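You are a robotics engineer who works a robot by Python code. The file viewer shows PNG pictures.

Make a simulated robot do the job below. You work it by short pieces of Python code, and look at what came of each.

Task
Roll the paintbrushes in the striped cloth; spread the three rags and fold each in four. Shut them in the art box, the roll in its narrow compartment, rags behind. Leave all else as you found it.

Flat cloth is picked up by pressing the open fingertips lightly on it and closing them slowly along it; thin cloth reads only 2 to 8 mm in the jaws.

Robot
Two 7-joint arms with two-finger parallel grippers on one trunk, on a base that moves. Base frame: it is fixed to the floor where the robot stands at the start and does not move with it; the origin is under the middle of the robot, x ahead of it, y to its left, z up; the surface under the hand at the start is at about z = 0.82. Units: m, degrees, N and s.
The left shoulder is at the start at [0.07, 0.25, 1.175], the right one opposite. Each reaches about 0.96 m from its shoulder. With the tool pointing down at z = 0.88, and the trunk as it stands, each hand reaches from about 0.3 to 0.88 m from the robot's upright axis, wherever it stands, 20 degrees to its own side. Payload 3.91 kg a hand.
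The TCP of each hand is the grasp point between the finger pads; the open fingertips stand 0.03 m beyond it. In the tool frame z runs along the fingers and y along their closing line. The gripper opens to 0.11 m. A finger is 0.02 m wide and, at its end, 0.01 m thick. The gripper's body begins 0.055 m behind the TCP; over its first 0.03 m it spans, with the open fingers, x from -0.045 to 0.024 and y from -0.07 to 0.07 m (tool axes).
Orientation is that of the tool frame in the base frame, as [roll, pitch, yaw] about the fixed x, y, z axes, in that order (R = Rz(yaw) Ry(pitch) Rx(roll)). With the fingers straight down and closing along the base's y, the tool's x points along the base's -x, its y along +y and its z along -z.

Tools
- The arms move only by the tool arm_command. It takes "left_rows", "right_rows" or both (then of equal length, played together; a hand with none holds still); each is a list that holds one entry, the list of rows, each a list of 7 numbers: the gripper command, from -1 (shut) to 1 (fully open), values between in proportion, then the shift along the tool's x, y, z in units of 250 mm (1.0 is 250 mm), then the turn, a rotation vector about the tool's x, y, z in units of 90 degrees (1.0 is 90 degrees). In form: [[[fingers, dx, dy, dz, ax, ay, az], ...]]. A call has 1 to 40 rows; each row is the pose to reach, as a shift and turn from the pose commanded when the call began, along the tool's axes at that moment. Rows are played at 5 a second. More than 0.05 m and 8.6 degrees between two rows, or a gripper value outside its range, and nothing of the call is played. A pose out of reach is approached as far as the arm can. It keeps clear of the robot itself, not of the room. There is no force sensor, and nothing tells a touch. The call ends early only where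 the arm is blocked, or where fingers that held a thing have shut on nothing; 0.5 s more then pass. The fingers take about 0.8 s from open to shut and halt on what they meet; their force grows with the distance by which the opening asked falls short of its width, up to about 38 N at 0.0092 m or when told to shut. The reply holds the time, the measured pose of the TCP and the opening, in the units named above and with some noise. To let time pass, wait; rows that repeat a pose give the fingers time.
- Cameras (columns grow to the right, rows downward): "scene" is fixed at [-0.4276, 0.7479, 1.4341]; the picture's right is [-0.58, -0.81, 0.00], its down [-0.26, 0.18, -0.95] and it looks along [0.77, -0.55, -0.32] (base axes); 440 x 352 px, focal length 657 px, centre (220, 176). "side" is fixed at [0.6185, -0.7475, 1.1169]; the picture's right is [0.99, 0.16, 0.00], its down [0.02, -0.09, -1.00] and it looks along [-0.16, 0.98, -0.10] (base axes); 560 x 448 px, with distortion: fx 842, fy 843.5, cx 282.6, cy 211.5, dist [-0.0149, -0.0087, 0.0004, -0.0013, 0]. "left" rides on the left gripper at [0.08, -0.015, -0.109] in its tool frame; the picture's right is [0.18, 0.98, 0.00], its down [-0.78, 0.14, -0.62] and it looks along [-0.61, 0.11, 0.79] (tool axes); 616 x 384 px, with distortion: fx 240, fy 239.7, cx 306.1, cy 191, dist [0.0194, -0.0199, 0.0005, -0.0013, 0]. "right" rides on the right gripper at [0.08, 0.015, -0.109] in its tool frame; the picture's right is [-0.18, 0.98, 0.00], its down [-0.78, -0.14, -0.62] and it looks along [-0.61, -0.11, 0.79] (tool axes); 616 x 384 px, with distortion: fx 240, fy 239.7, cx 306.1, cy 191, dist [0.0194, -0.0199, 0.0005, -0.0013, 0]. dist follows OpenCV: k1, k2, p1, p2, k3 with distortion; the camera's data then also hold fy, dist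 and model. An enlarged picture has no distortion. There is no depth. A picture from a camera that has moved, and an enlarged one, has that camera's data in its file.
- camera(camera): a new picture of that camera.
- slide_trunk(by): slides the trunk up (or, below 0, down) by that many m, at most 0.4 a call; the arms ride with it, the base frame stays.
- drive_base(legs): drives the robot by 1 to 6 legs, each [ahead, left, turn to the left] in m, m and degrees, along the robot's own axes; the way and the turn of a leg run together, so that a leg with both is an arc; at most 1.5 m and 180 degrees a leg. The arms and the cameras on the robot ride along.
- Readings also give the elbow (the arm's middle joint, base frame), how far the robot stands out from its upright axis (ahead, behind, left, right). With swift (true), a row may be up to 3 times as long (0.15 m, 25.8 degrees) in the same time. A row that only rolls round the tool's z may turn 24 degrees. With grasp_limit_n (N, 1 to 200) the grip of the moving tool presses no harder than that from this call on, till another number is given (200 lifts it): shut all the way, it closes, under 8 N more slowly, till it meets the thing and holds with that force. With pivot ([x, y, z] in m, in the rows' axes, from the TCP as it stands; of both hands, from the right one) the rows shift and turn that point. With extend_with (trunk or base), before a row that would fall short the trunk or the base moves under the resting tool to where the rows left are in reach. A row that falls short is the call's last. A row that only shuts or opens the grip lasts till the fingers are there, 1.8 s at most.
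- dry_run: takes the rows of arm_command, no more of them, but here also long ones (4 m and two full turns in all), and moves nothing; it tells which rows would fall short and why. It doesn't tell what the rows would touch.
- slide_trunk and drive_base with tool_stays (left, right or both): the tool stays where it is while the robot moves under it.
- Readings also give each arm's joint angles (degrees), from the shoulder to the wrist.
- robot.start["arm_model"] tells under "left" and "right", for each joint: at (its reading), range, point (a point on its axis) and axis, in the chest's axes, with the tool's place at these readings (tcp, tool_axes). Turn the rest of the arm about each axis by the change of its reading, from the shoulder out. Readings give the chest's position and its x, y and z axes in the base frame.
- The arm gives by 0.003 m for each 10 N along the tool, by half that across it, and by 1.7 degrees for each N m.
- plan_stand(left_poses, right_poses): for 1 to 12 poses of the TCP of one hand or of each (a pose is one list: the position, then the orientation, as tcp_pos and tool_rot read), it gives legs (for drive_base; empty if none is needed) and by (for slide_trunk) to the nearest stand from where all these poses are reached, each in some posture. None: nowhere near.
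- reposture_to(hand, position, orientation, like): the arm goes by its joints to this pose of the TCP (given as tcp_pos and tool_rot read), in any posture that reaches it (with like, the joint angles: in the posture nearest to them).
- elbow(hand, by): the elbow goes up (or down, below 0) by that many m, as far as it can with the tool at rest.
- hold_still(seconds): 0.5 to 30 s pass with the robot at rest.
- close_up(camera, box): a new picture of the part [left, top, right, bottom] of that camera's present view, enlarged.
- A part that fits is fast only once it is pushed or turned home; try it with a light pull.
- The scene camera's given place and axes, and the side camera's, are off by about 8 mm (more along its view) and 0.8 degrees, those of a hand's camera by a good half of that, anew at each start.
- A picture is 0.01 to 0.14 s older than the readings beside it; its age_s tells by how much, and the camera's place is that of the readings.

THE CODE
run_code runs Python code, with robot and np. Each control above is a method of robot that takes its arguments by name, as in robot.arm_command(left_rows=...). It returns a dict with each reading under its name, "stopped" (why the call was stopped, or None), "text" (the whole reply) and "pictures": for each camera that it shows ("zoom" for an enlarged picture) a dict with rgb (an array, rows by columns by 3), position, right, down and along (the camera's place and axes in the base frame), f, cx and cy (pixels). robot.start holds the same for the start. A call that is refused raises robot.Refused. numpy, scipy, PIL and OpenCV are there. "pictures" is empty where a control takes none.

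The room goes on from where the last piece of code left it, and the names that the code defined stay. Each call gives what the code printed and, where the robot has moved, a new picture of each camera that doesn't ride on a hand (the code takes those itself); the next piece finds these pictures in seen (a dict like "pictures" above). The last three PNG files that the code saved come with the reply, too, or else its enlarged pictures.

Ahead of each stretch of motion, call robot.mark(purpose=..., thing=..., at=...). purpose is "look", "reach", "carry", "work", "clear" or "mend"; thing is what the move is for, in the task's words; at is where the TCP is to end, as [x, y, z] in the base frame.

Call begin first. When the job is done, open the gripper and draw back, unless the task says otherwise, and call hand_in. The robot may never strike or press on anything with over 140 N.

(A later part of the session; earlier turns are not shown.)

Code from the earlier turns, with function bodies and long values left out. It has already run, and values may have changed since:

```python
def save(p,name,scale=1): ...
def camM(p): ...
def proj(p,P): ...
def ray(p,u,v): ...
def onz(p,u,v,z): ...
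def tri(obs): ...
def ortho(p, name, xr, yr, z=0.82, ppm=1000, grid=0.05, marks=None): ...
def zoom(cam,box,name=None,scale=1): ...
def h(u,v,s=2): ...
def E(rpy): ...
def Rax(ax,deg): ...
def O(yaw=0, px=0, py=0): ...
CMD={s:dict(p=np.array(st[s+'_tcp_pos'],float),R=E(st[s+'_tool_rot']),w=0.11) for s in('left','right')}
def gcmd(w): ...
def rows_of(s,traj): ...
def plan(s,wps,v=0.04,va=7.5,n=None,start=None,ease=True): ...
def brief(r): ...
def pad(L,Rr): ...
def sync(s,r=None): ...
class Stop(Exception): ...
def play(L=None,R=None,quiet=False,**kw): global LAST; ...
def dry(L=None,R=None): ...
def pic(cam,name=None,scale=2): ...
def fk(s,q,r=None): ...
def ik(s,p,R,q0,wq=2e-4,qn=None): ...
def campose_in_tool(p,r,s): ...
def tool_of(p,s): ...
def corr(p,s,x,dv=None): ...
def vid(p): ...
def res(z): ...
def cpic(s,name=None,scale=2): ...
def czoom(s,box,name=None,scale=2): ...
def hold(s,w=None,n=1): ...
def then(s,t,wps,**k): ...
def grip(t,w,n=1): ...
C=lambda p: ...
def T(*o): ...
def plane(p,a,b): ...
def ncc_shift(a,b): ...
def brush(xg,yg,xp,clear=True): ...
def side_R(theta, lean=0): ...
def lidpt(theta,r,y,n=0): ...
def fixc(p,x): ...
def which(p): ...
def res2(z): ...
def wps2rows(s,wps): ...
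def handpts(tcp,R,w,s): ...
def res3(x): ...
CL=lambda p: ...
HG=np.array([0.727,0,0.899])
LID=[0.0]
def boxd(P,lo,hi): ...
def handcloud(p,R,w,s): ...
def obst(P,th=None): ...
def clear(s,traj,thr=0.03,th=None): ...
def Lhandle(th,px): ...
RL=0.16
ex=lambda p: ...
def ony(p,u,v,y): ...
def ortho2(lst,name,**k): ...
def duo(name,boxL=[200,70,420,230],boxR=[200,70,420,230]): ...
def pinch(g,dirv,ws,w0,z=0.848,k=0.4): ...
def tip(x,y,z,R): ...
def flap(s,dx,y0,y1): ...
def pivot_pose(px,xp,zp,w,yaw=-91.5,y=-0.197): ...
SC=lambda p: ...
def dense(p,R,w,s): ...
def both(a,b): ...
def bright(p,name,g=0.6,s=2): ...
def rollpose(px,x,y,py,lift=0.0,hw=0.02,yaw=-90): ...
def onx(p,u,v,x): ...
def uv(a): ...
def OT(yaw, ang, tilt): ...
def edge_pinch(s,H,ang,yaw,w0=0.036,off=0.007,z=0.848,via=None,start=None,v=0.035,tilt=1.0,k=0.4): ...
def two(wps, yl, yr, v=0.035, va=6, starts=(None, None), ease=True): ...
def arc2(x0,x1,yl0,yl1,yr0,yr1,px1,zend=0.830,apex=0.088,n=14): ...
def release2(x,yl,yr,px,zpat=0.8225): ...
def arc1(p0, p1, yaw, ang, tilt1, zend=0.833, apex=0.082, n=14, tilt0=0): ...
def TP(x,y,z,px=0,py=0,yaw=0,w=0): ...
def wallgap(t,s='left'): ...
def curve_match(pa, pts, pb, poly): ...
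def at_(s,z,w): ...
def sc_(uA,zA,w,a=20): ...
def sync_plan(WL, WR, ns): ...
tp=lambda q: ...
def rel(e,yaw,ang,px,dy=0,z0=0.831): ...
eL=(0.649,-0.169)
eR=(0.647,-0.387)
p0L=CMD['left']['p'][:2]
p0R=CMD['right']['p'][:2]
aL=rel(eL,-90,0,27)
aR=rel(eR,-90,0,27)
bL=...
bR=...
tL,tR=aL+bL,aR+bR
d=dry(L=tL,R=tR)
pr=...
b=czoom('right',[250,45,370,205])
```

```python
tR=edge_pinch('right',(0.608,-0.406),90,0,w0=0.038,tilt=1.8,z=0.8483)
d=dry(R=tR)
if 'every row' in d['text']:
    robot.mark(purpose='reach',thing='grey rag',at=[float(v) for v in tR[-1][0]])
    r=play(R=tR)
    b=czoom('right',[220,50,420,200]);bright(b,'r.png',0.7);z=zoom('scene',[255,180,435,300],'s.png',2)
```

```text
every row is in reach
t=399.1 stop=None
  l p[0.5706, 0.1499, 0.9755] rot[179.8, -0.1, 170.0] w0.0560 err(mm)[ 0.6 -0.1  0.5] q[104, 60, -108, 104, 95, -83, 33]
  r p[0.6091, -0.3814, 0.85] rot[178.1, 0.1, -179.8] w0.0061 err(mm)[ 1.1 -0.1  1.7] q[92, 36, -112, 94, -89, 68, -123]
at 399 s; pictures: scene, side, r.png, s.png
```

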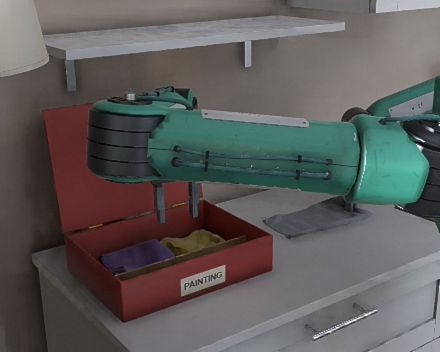

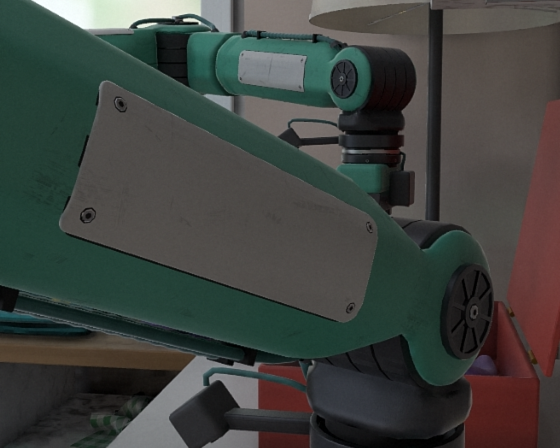

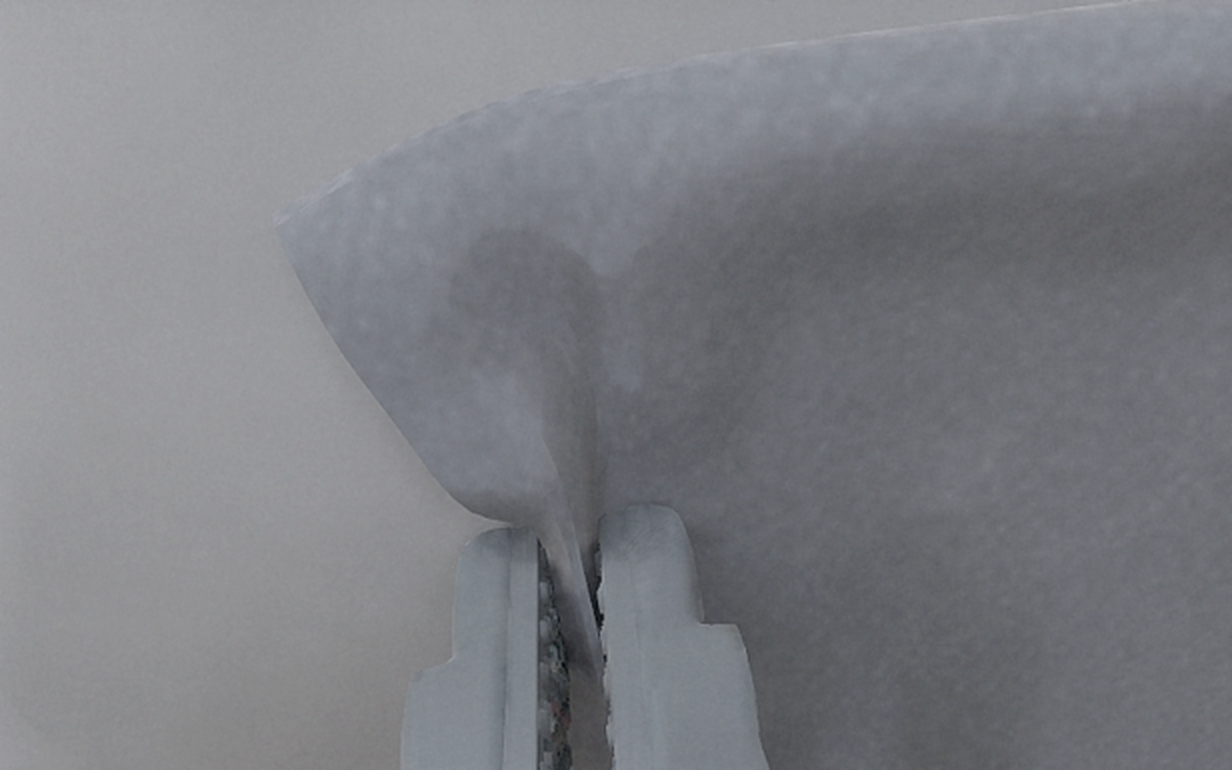

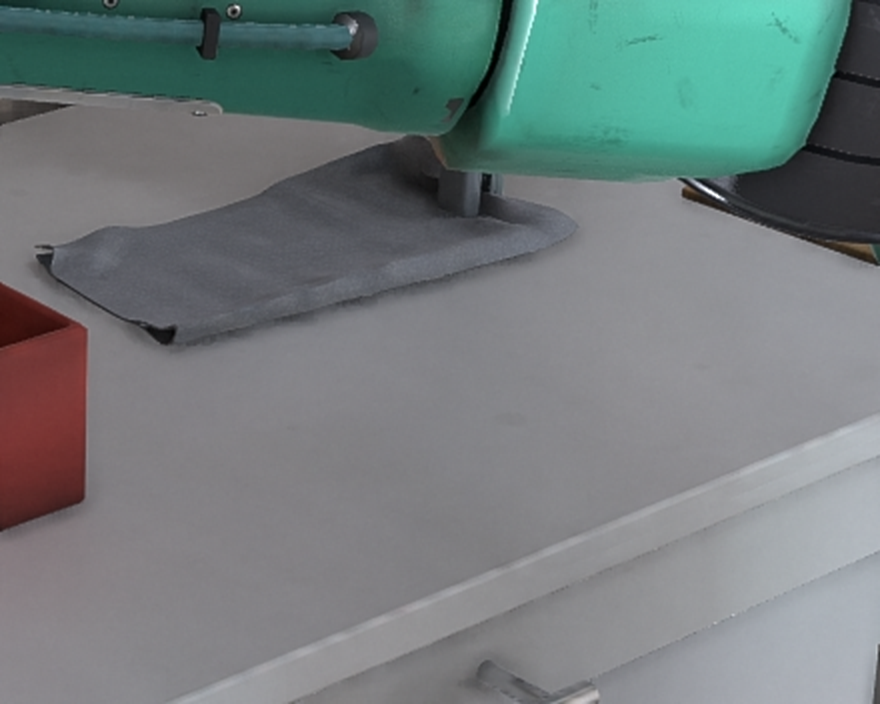

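```python
zs=SC(z);print(onz(zs,*h(168,344),0.821).round(4),onz(zs,*h(100,305),0.823).round(4))
e2=(0.613,-0.180)
tR=arc1(CMD['right']['p'][:2],e2,0,90,30,zend=.835,apex=.078,tilt0=1.8)
clear('right',tR);both(hold('left'),tR);d=dry(R=tR)
if 'every row' in d['text']:
    robot.mark(purpose='work',thing='grey rag',at=[float(v) for v in tR[-1][0]])
    r=play(R=tR)
    b=czoom('right',[150,20,450,220]);bright(b,'r.png',0.7);z=zoom('scene',[245,195,335,255],'s.png',2)
```

```text
[ 0.5751 -0.1497  0.821 ] [ 0.6242 -0.1503  0.823 ]
right n=14 {'fing-table': (0.014, 13)}
hands (0.087, 'body', 'wrist', 13)
every row is in reach
t=402.5 stop=None
  l p[0.5707, 0.1502, 0.9754] rot[179.8, -0.1, 170.0] w0.0560 err(mm)[0.7 0.2 0.4] q[104, 60, -108, 104, 95, -83, 33]
  r p[0.613, -0.1641, 0.8611] rot[-150.0, 0.1, 180.0] w0.0053 err(mm)[0.  0.9 0.1] q[92, -8, -118, 64, -86, 94, -110]
at 402 s; pictures: scene, side, r.png, s.png
```

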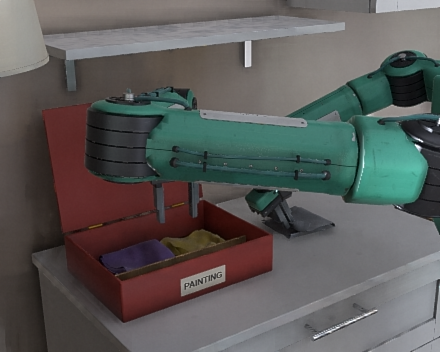

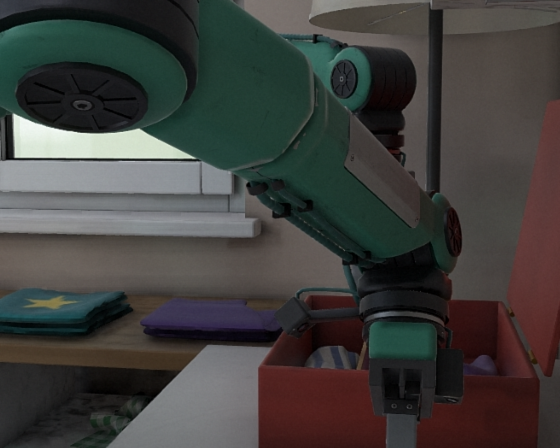

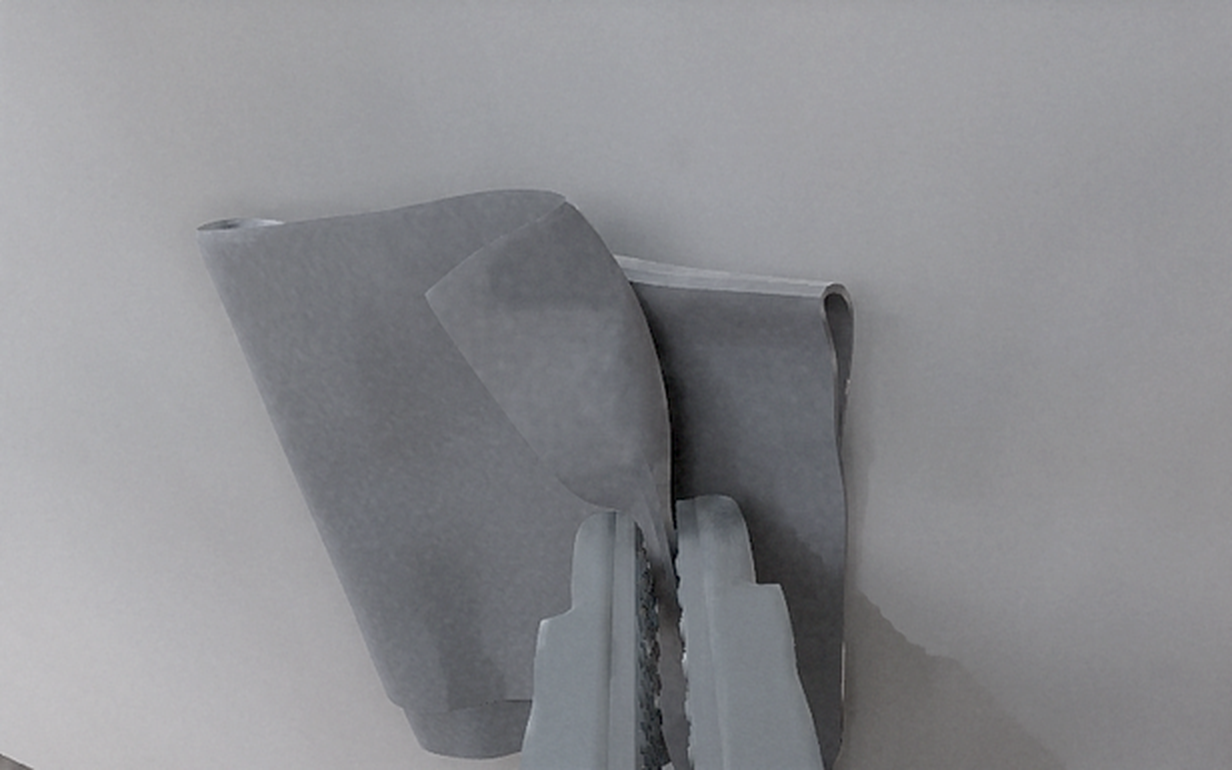

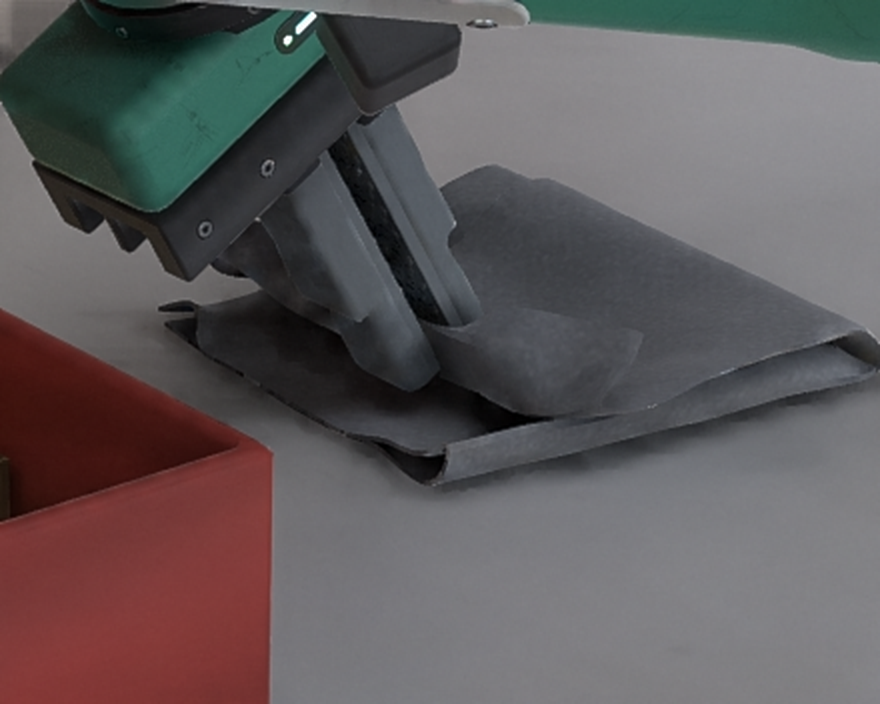

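```python
zs=SC(z)
print('tip',tri([(b,*h(428,293)),(zs,*h(642,333))]))
print('bend',tri([(b,*h(566,203)),(zs,*h(612,405))]))
print('lowcorner',tri([(b,*h(835,290)),(zs,*h(447,455))]))
print('fold',tri([(b,*h(200,230)),(zs,*h(860,332))]))
z2=zoom('scene',[278,212,322,247]);bright(z2,'s.png',0.7)
b2=czoom('right',[230,55,340,170]);bright(b2,'r.png',0.7)
```

```text
tip (array([ 0.56526508, -0.20371047,  0.84734604]), [0.0002813389309195737, 0.0002813389309195927])
bend (array([ 0.55647984, -0.18512423,  0.83661641]), [0.0016029527294469507, 0.0016029527294470008])
lowcorner (array([ 0.57113316, -0.14889814,  0.82933254]), [0.0009030108520780308, 0.0009030108520779637])
fold (array([ 0.55776663, -0.26758209,  0.83431339]), [0.0003544305273944376, 0.00035443052739462085])
at 402 s; pictures: s.png, r.png
```

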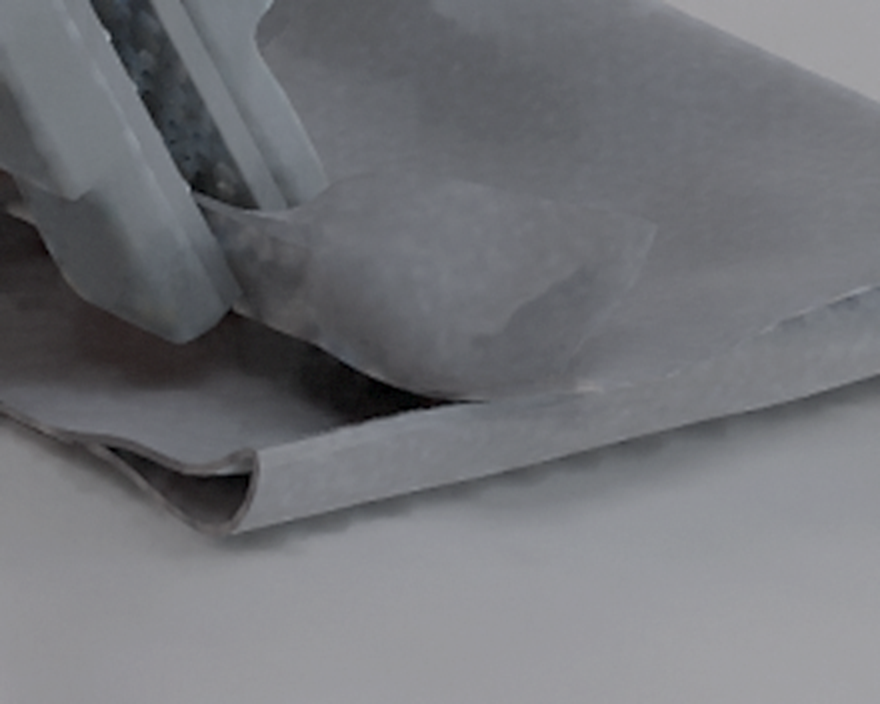

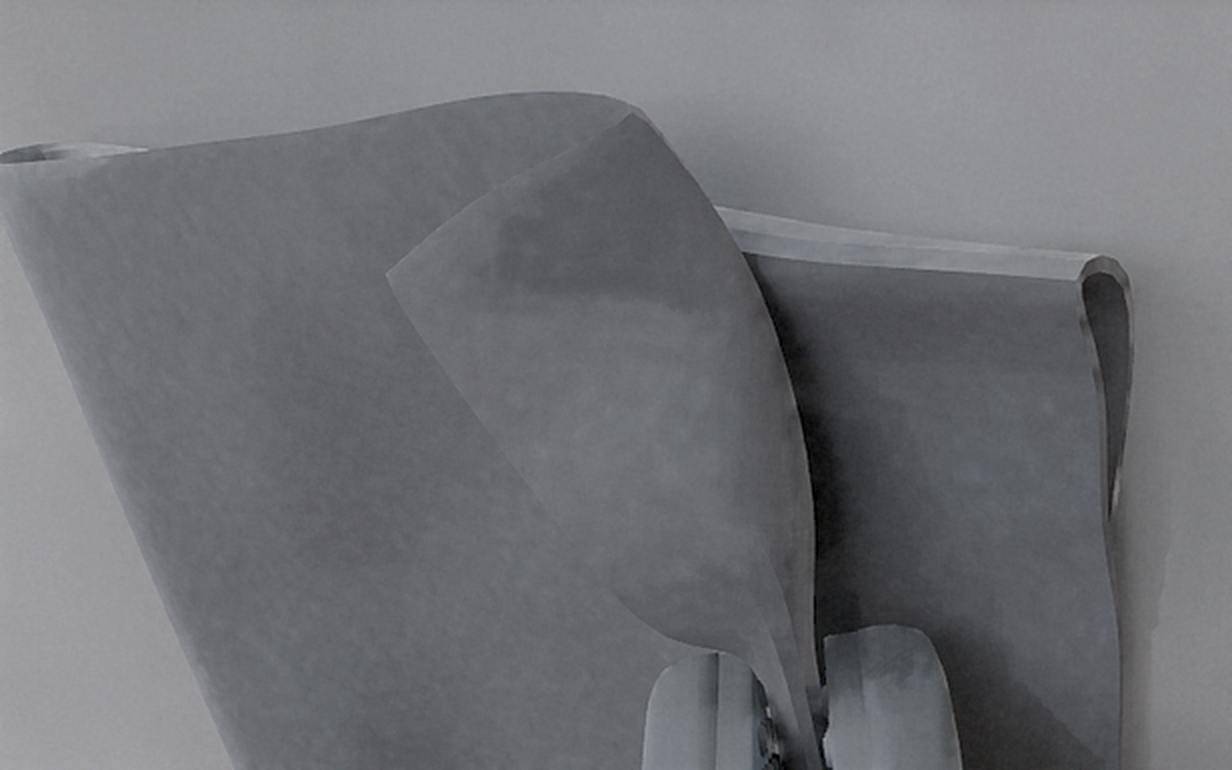

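```python
rows=[(0,0.004,0.834,30,0),(-0.003,0.010,0.838,26,0.016),(-0.011,0.017,0.839,19,0.024),(-0.020,0.026,0.837,12,0.024),(-0.026,0.036,0.837,6,0.024)]
aR=[(tip(e2[0]+dx,e2[1]+dy,zz,OT(0,90,-a)),OT(0,90,-a),w) for dx,dy,zz,a,w in rows]
bR=plan('right',[(np.array([0.587,-0.137,0.895]),O(0),0.03),(np.array([0.59,-0.17,0.935]),O(0),0.036)],start=aR[-1],v=0.03)
clear('right',aR+bR);d=dry(R=aR+bR)
if 'every row' in d['text']:
    robot.mark(purpose='clear',thing='grey rag',at=[float(v) for v in bR[-1][0]])
    r=play(R=aR+bR)
    pr=cpic('right','r.png');z=zoom('scene',[245,195,335,255]);bright(z,'s.png',0.7)
```

```text
right n=9 {'fing-table': (0.013, 0)}
every row is in reach
t=404.6 stop=None
  l p[0.5707, 0.1501, 0.975] rot[179.8, -0.1, 170.0] w0.0560 err(mm)[0.7 0.1 0. ] q[104, 60, -108, 104, 95, -83, 33]
  r p[0.5902, -0.1698, 0.9349] rot[179.8, 0.2, -179.9] w0.0348 err(mm)[ 0.2  0.2 -0.1] q[97, 12, -105, 87, -83, 77, -107]
at 405 s; pictures: scene, side, r.png, s.png
```

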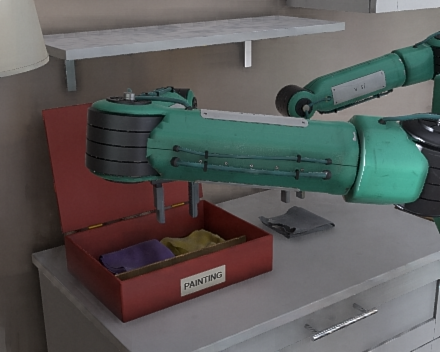

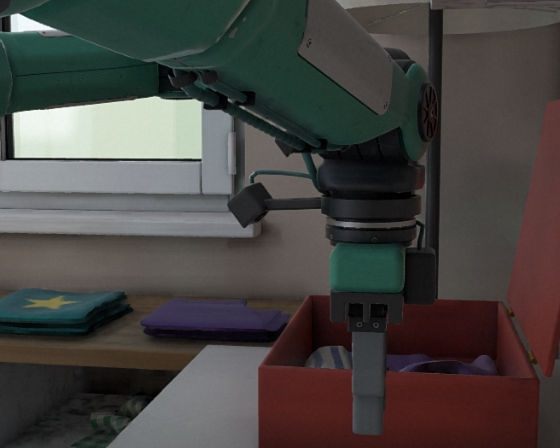

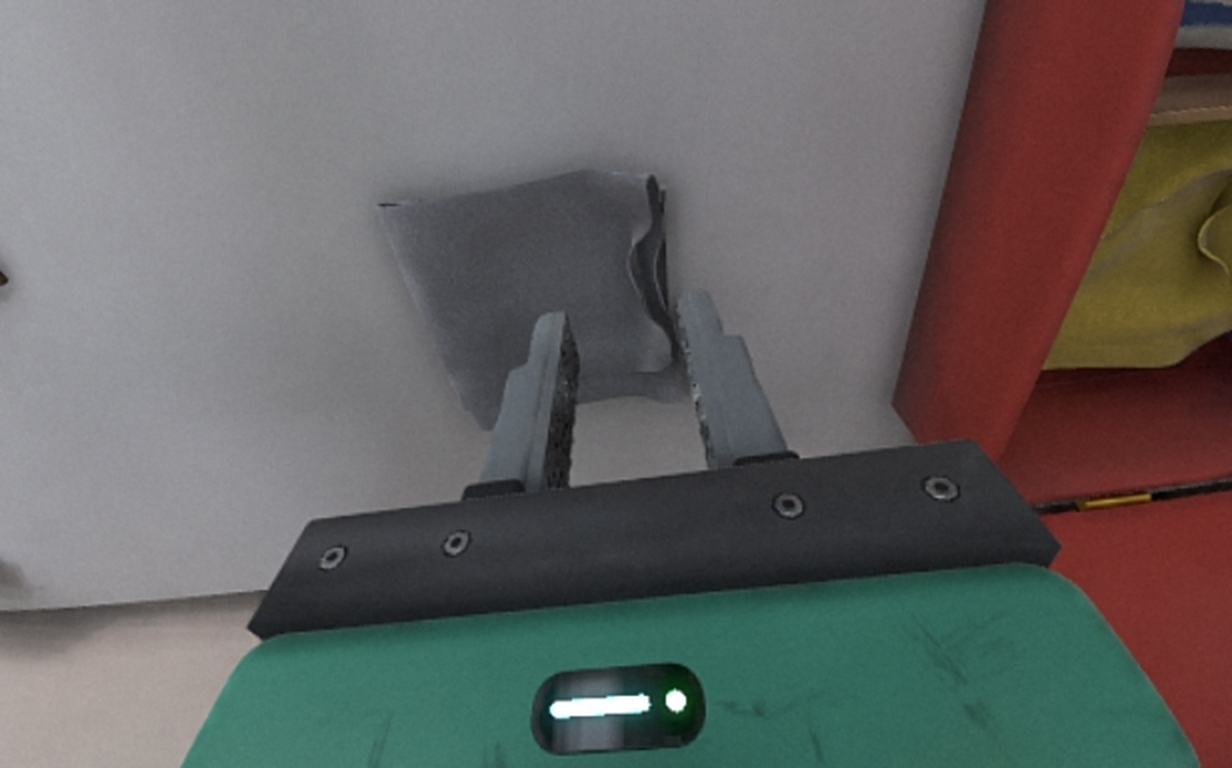

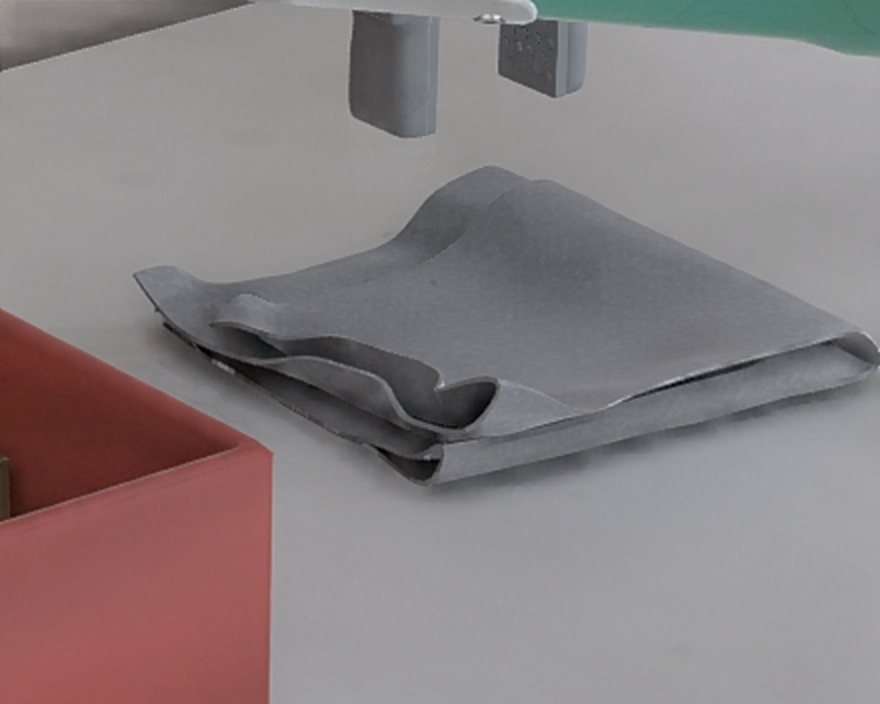

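```python
b=czoom('right',[170,70,370,230]);bright(b,'r.png',0.7)
ortho(b,'o.png',(0.53,0.72),(-0.30,-0.11),z=0.829,ppm=4500,grid=0.02)
pl=cpic('left','l.png')
zs=SC(z)
print('top far corner',tri([(pr,*h(668,366)),(zs,*h(212,322))]))
print('near left top',tri([(pr,*h(652,176)),(zs,*h(497,380))]))
print('near fold',tri([(pr,*h(380,206)),(zs,*h(862,334))]))
print('far fold',tri([(pr,*h(488,430)),(zs,*h(490,167))]))
```

```text
top far corner (array([ 0.66496024, -0.15671112,  0.82895681]), [0.0009206161378941138, 0.0009206161378946226])
near left top (array([ 0.55944292, -0.15332786,  0.85109968]), [0.0006001639130713077, 0.0006001639130713028])
near fold (array([ 0.55644536, -0.26731107,  0.83409522]), [0.00045259381679085625, 0.00045259381679096196])
far fold (array([ 0.68868085, -0.26664355,  0.83480666]), [0.0005085387243498699, 0.0005085387243500703])
at 405 s; pictures: r.png, o.png, l.png
```

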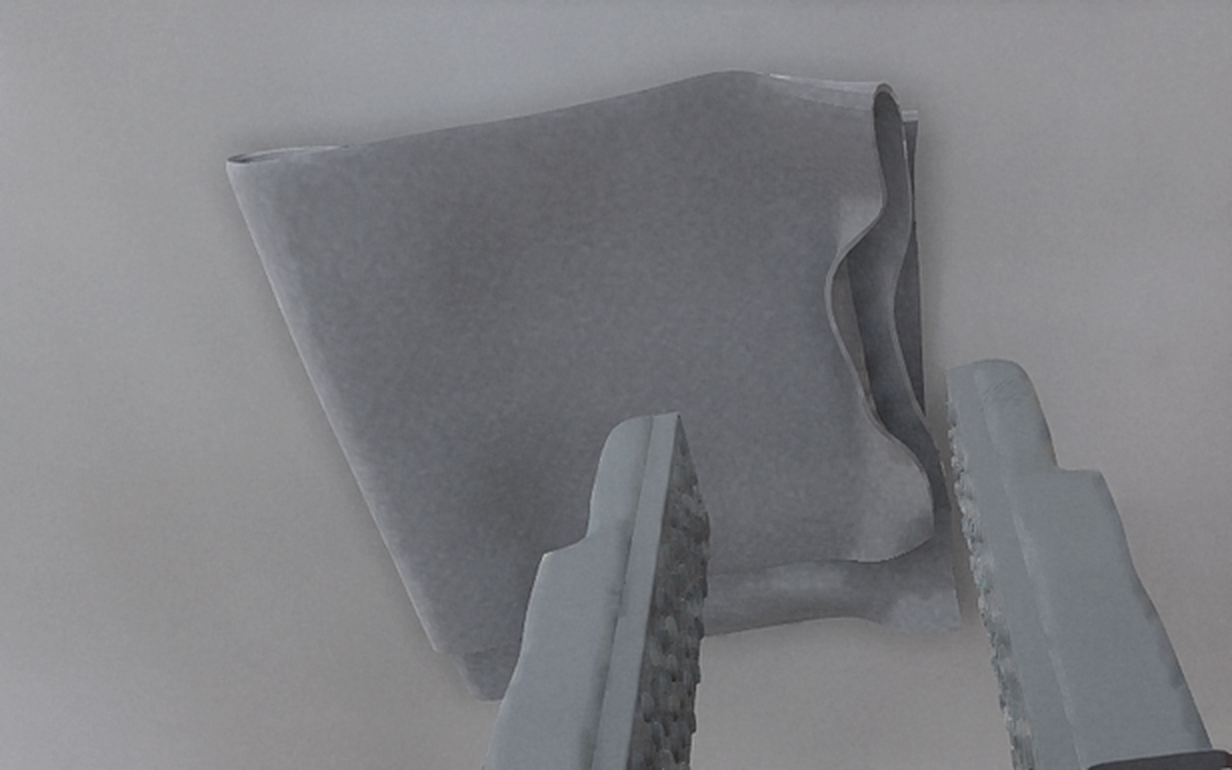

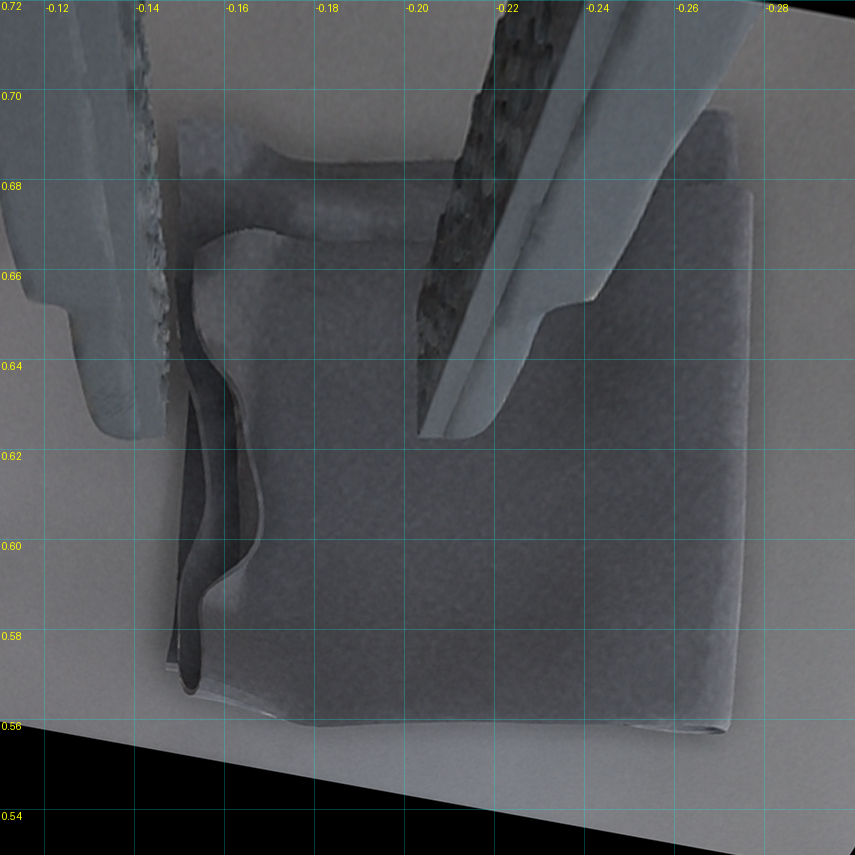

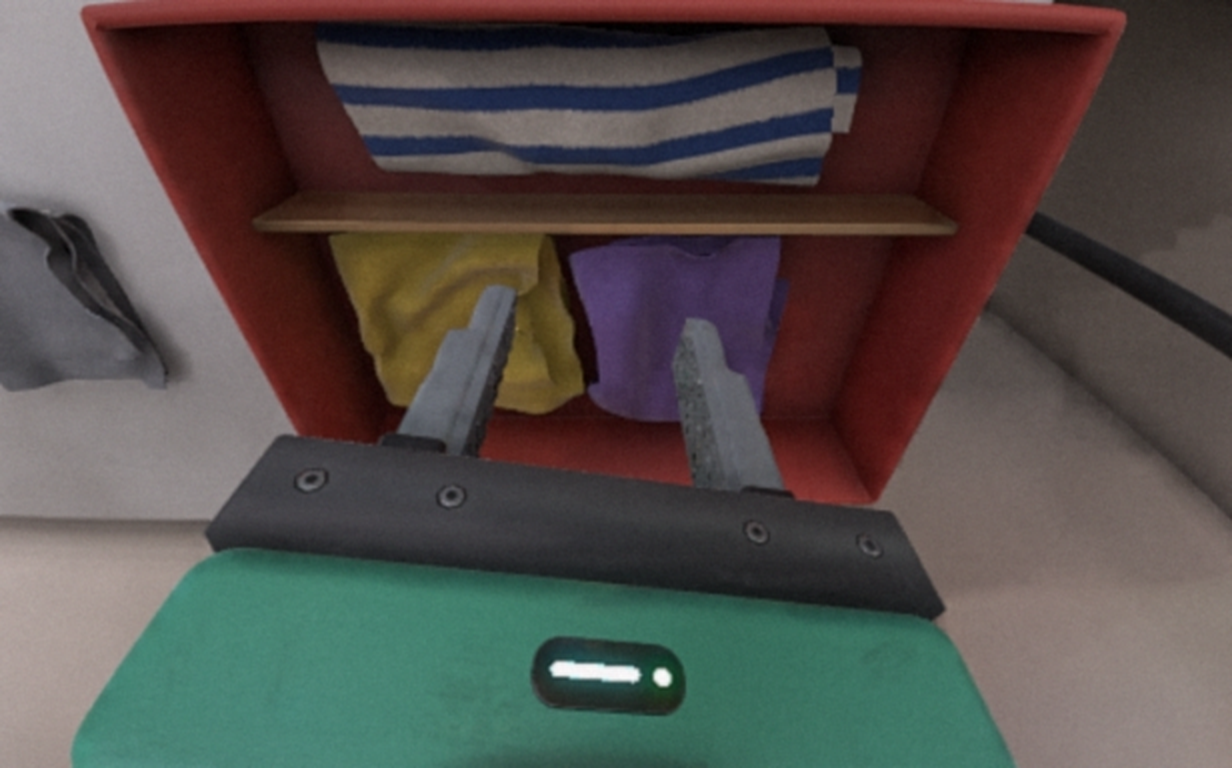

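```python
print(RL,HG,LID)
print(lidpt(100.5,0.16,-0.085,0.003),side_R(100.5).as_matrix().round(2))
```

```text
0.16 [0.727 0.    0.899] [100.5]
[ 0.75910745 -0.085       1.05577408] [[ 0.18  0.98  0.  ]
 [ 0.    0.    1.  ]
 [ 0.98 -0.18  0.  ]]
at 405 s; pictures: none, as the robot has not moved
```

```python
park=(np.array([0.62,-0.42,0.965]),O(-90,0,45),0.045)
tR=plan('right',[(np.array([0.60,-0.30,0.955]),O(-40,0,15),0.04),park],v=0.04,va=8)
pre=(lidpt(100.5,0.16,-0.085,0.003),side_R(100.5),0.045)
t2=plan('right',[(np.array([0.71,-0.25,1.03]),O(-90,0,80),0.045),pre],start=tR[-1])
t3=[(lidpt(100.5,0.16,y,0.003),side_R(100.5),0.045) for y in(-0.05,-0.019)]
ths=np.linspace(100.5,30,12)[1:]
t4=[(lidpt(th,0.16,-0.019,0.003),side_R(th),0.0125) for th in ths]
print(len(tR),len(t2))
clear('right',tR+t2);clear('right',t4,th=list(ths))
d=dry(R=tR+t2+t3+t4)
tL=plan('left',[(np.array([0.565,0.0,0.975]),O(-45),0.055),(np.array([0.57,-0.15,0.945]),O(-80),0.055),(np.array([0.575,-0.205,0.915]),O(-90),0.055)],v=0.04,va=8)
print(len(tL));clear('left',tL);both(tL,tR);d=dry(L=tL,R=tR)
```

```text
14 11
right n=25 {}
right n=11 {'fing-lid': (0.003, 8)}
every row is in reach
12
left n=12 {}
hands (0.111, 'wrist', 'cam', 10)
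every row is in reach
at 405 s; pictures: scene, side
```

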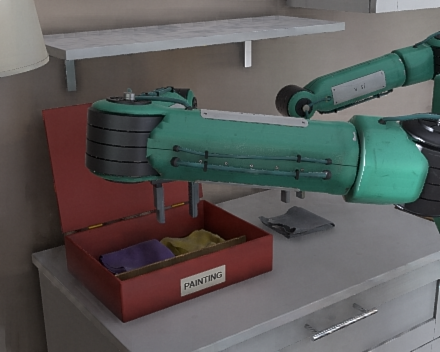

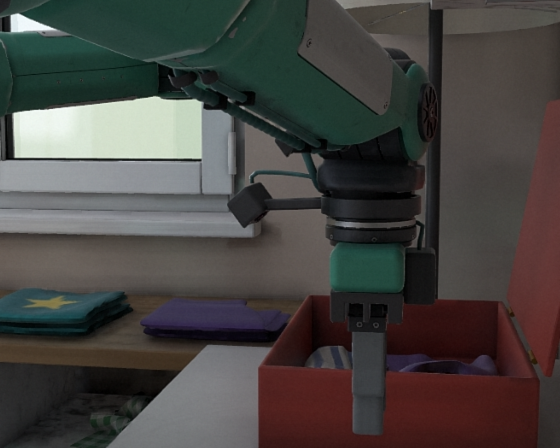

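```python
tL=plan('left',[(np.array([0.565,0.0,0.975]),O(-45),0.055),(np.array([0.57,-0.15,0.945]),O(-80),0.055),(np.array([0.575,-0.208,0.905]),O(-90),0.055)],n=14)
both(tL,tR)
robot.mark(purpose='reach',thing='grey rag',at=[float(v) for v in tL[-1][0]])
r=play(L=tL,R=tR)
a=czoom('left',[220,50,440,210]);bright(a,'l.png',0.7)
ortho(a,'o.png',(0.53,0.72),(-0.30,-0.11),z=0.828,ppm=4500,grid=0.02)
pr=cpic('right','r.png')
```

```text
hands (0.139, 'body', 'fing', 13)
t=408.5 stop=None
  l p[0.5754, -0.2083, 0.9048] rot[-180.0, -0.2, 90.2] w0.0560 err(mm)[ 0.4 -0.3 -0.2] q[93, 15, -104, 92, 92, -77, -14]
  r p[0.6205, -0.4205, 0.9641] rot[-180.0, -45.2, 89.9] w0.0437 err(mm)[ 0.5 -0.5 -0.9] q[86, 55, -94, 93, -52, 58, -66]
at 409 s; pictures: scene, side, l.png, o.png, r.png
```

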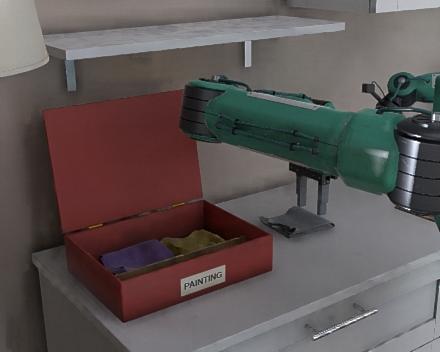

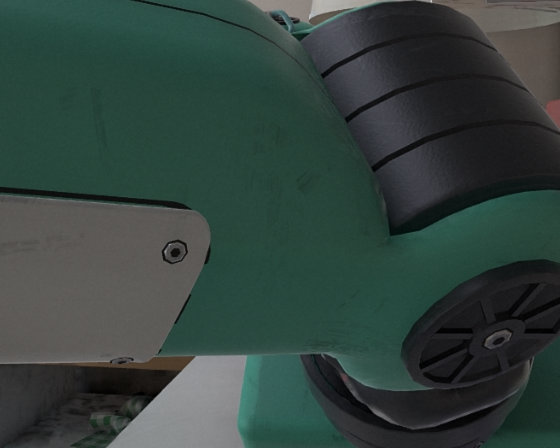

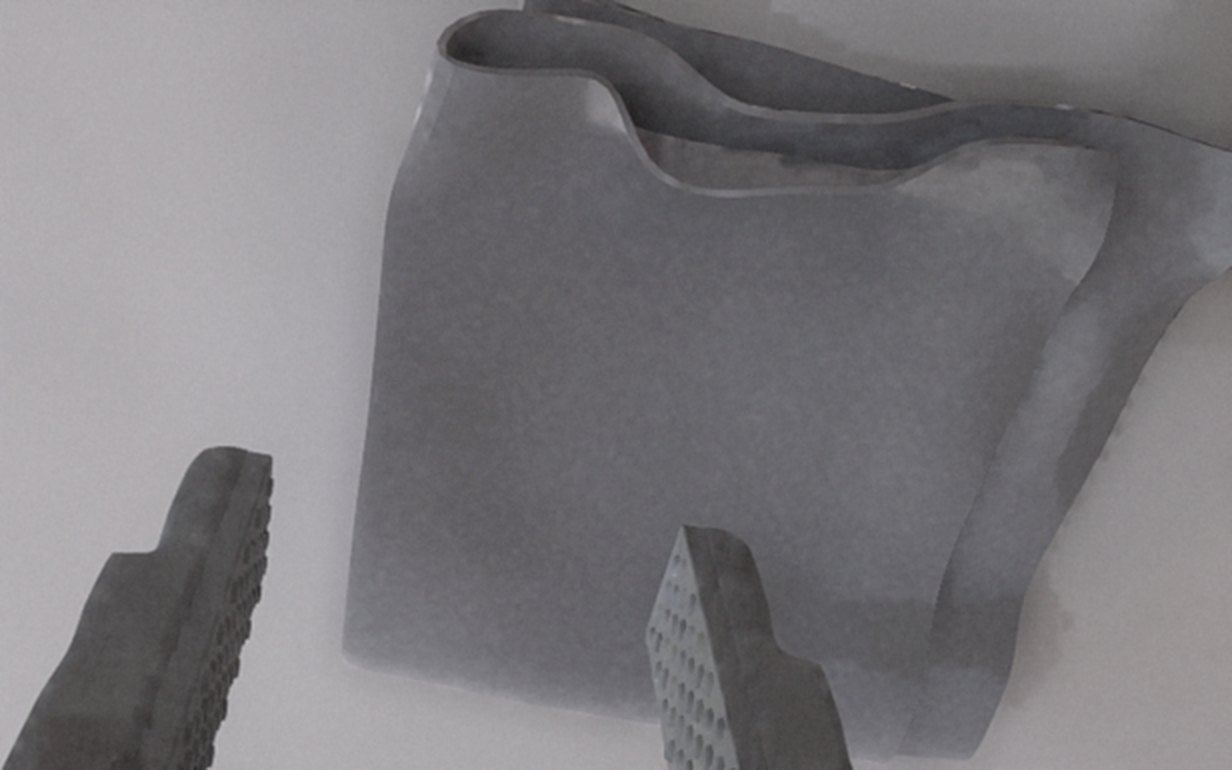

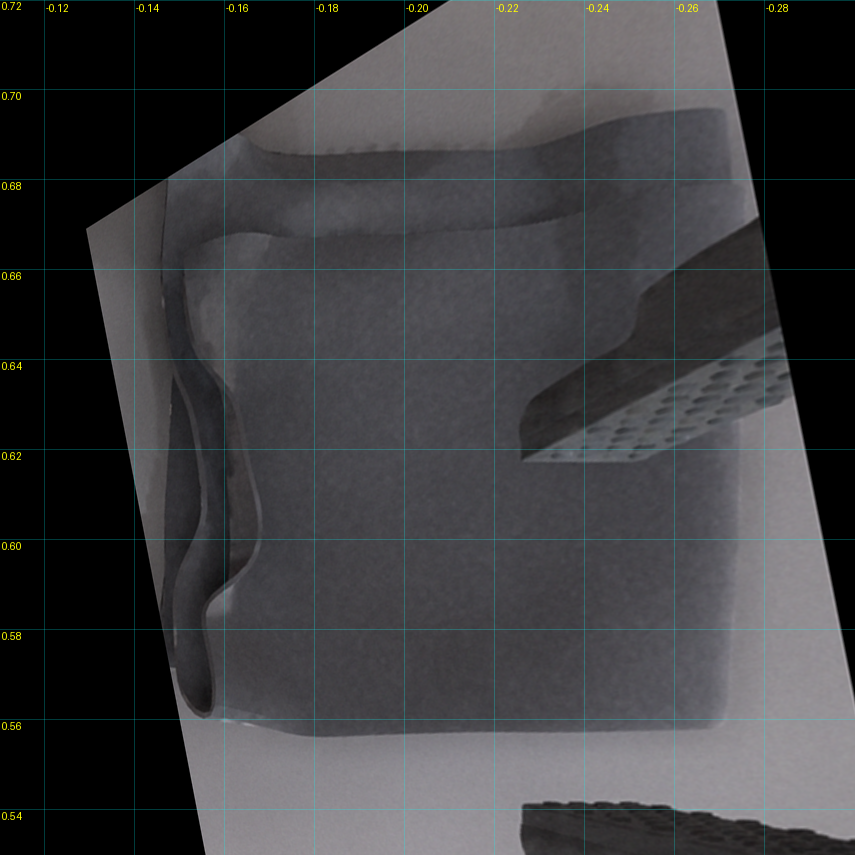

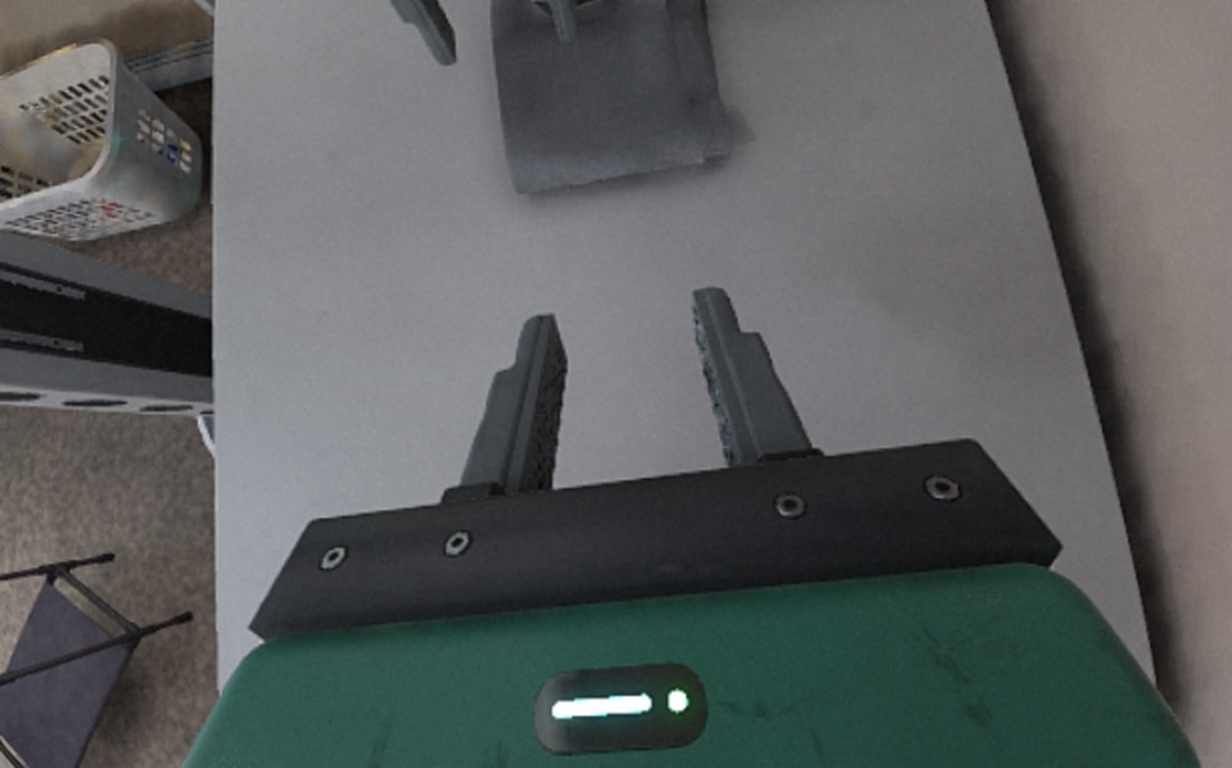

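```python
tL=edge_pinch('left',(0.559,-0.209),0,-90,w0=0.056,off=0.011,tilt=2.2,z=0.8488)
d=dry(L=tL)
if 'every row' in d['text']:
    robot.mark(purpose='reach',thing='grey rag',at=[float(v) for v in tL[-1][0]])
    r=play(L=tL)
    a=czoom('left',[200,20,460,200]);bright(a,'l.png',0.7)
    z=zoom('scene',[250,195,345,255]);bright(z,'s.png',0.7)
    b=czoom('right',[200,0,380,110]);bright(b,'r.png',0.7)
```

```text
every row is in reach
t=411.6 stop=None
  l p[0.5965, -0.2094, 0.8527] rot[177.4, 0.0, 90.0] w0.0042 err(mm)[ 0.9 -0.4  3.9] q[89, 14, -106, 87, 87, -72, -16]
  r p[0.6203, -0.4203, 0.9644] rot[-180.0, -45.2, 90.0] w0.0437 err(mm)[ 0.3 -0.3 -0.6] q[86, 55, -94, 93, -52, 58, -66]
at 412 s; pictures: scene, side, l.png, s.png, r.png
```

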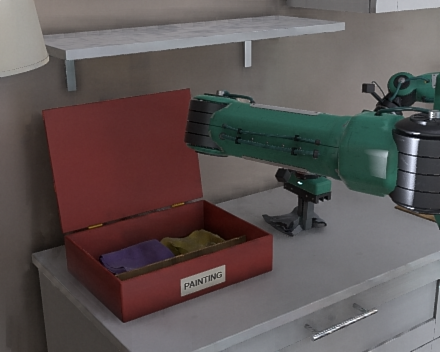

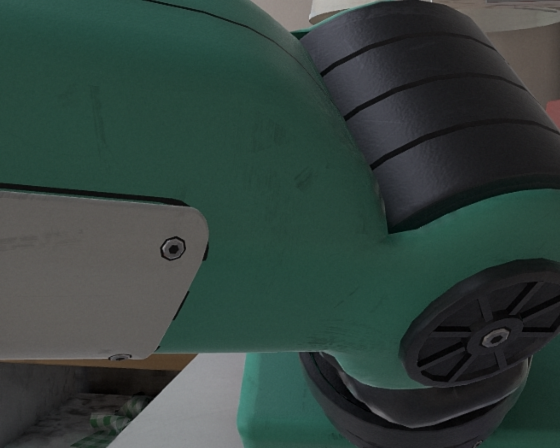

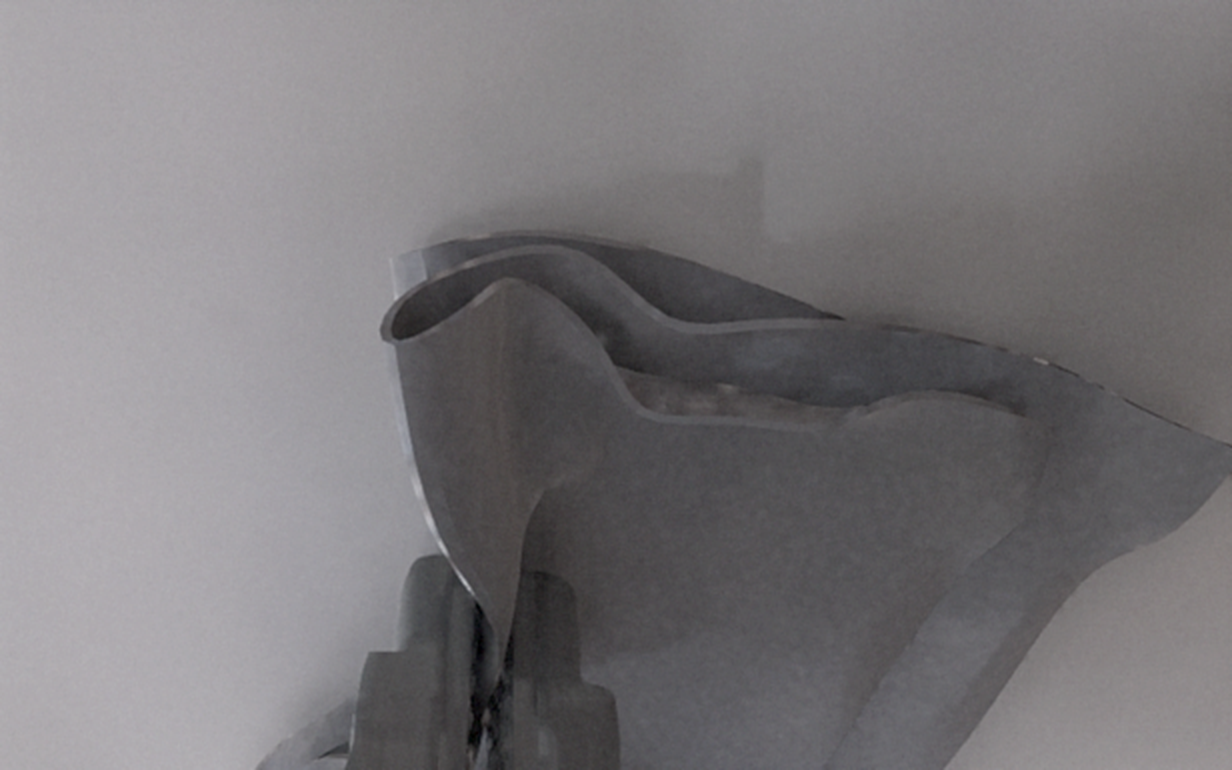

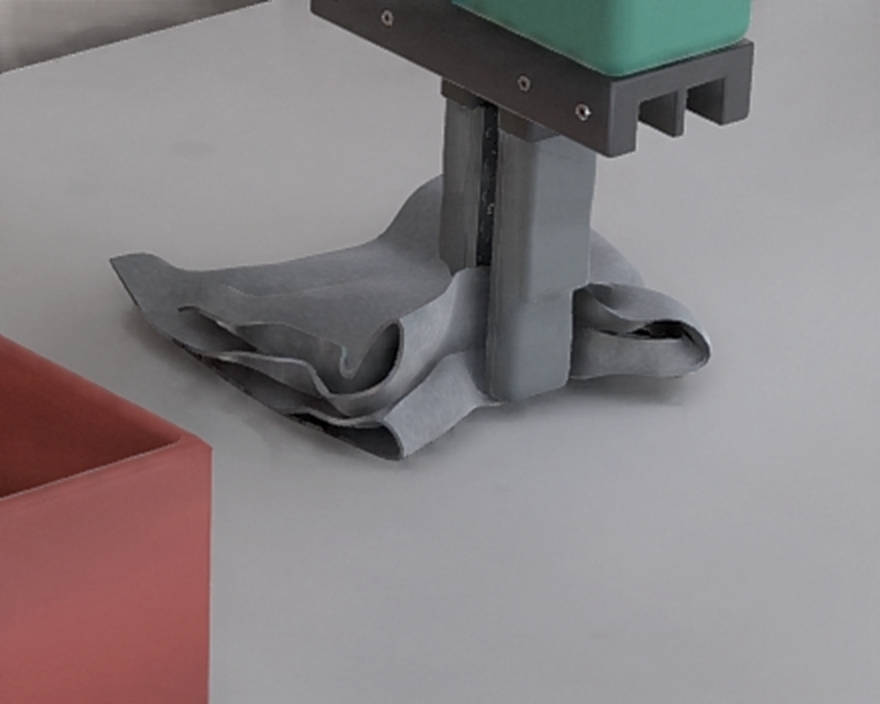

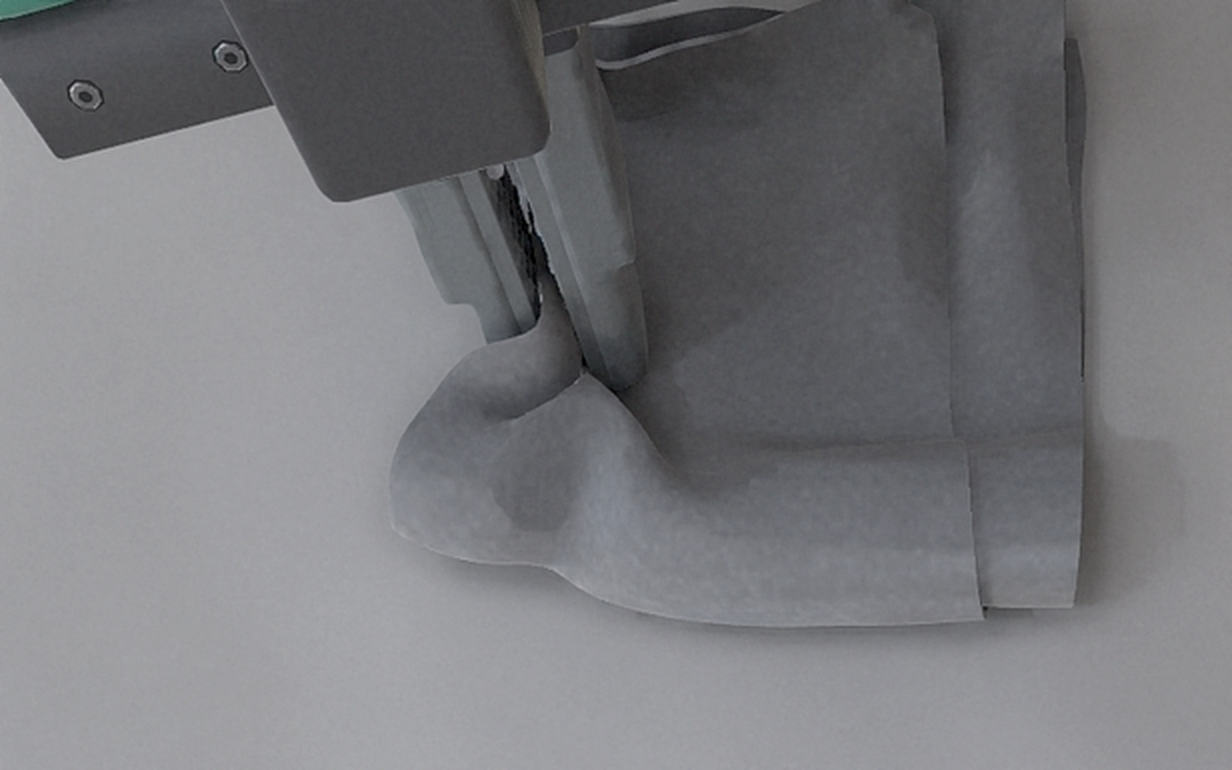

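```python
z=zoom('scene',[280,208,325,243]);bright(z,'s0.png',0.7)
p=CMD['left']['p']
tL=[TP(p[0]+0.001,p[1],0.828,2,0,-90),TP(p[0]+0.003,p[1],0.838,2,0,-90),TP(p[0]+0.006,p[1],0.85,2,0,-90)]
robot.mark(purpose='carry',thing='grey rag',at=[float(v) for v in tL[-1][0]])
r=play(L=tL)
z=zoom('scene',[265,195,335,250]);bright(z,'s.png',0.7)
a=czoom('left',[200,20,460,200]);bright(a,'l.png',0.7)
```

```text
t=412.8 stop=None
  l p[0.6012, -0.2088, 0.8802] rot[178.0, 0.1, 90.1] w0.0034 err(mm)[0.6 0.2 0.2] q[90, 14, -104, 87, 89, -75, -17]
  r p[0.6207, -0.4205, 0.9644] rot[-180.0, -45.2, 89.9] w0.0437 err(mm)[ 0.7 -0.5 -0.6] q[86, 55, -94, 93, -52, 58, -66]
at 413 s; pictures: scene, side, s0.png, s.png, l.png
```

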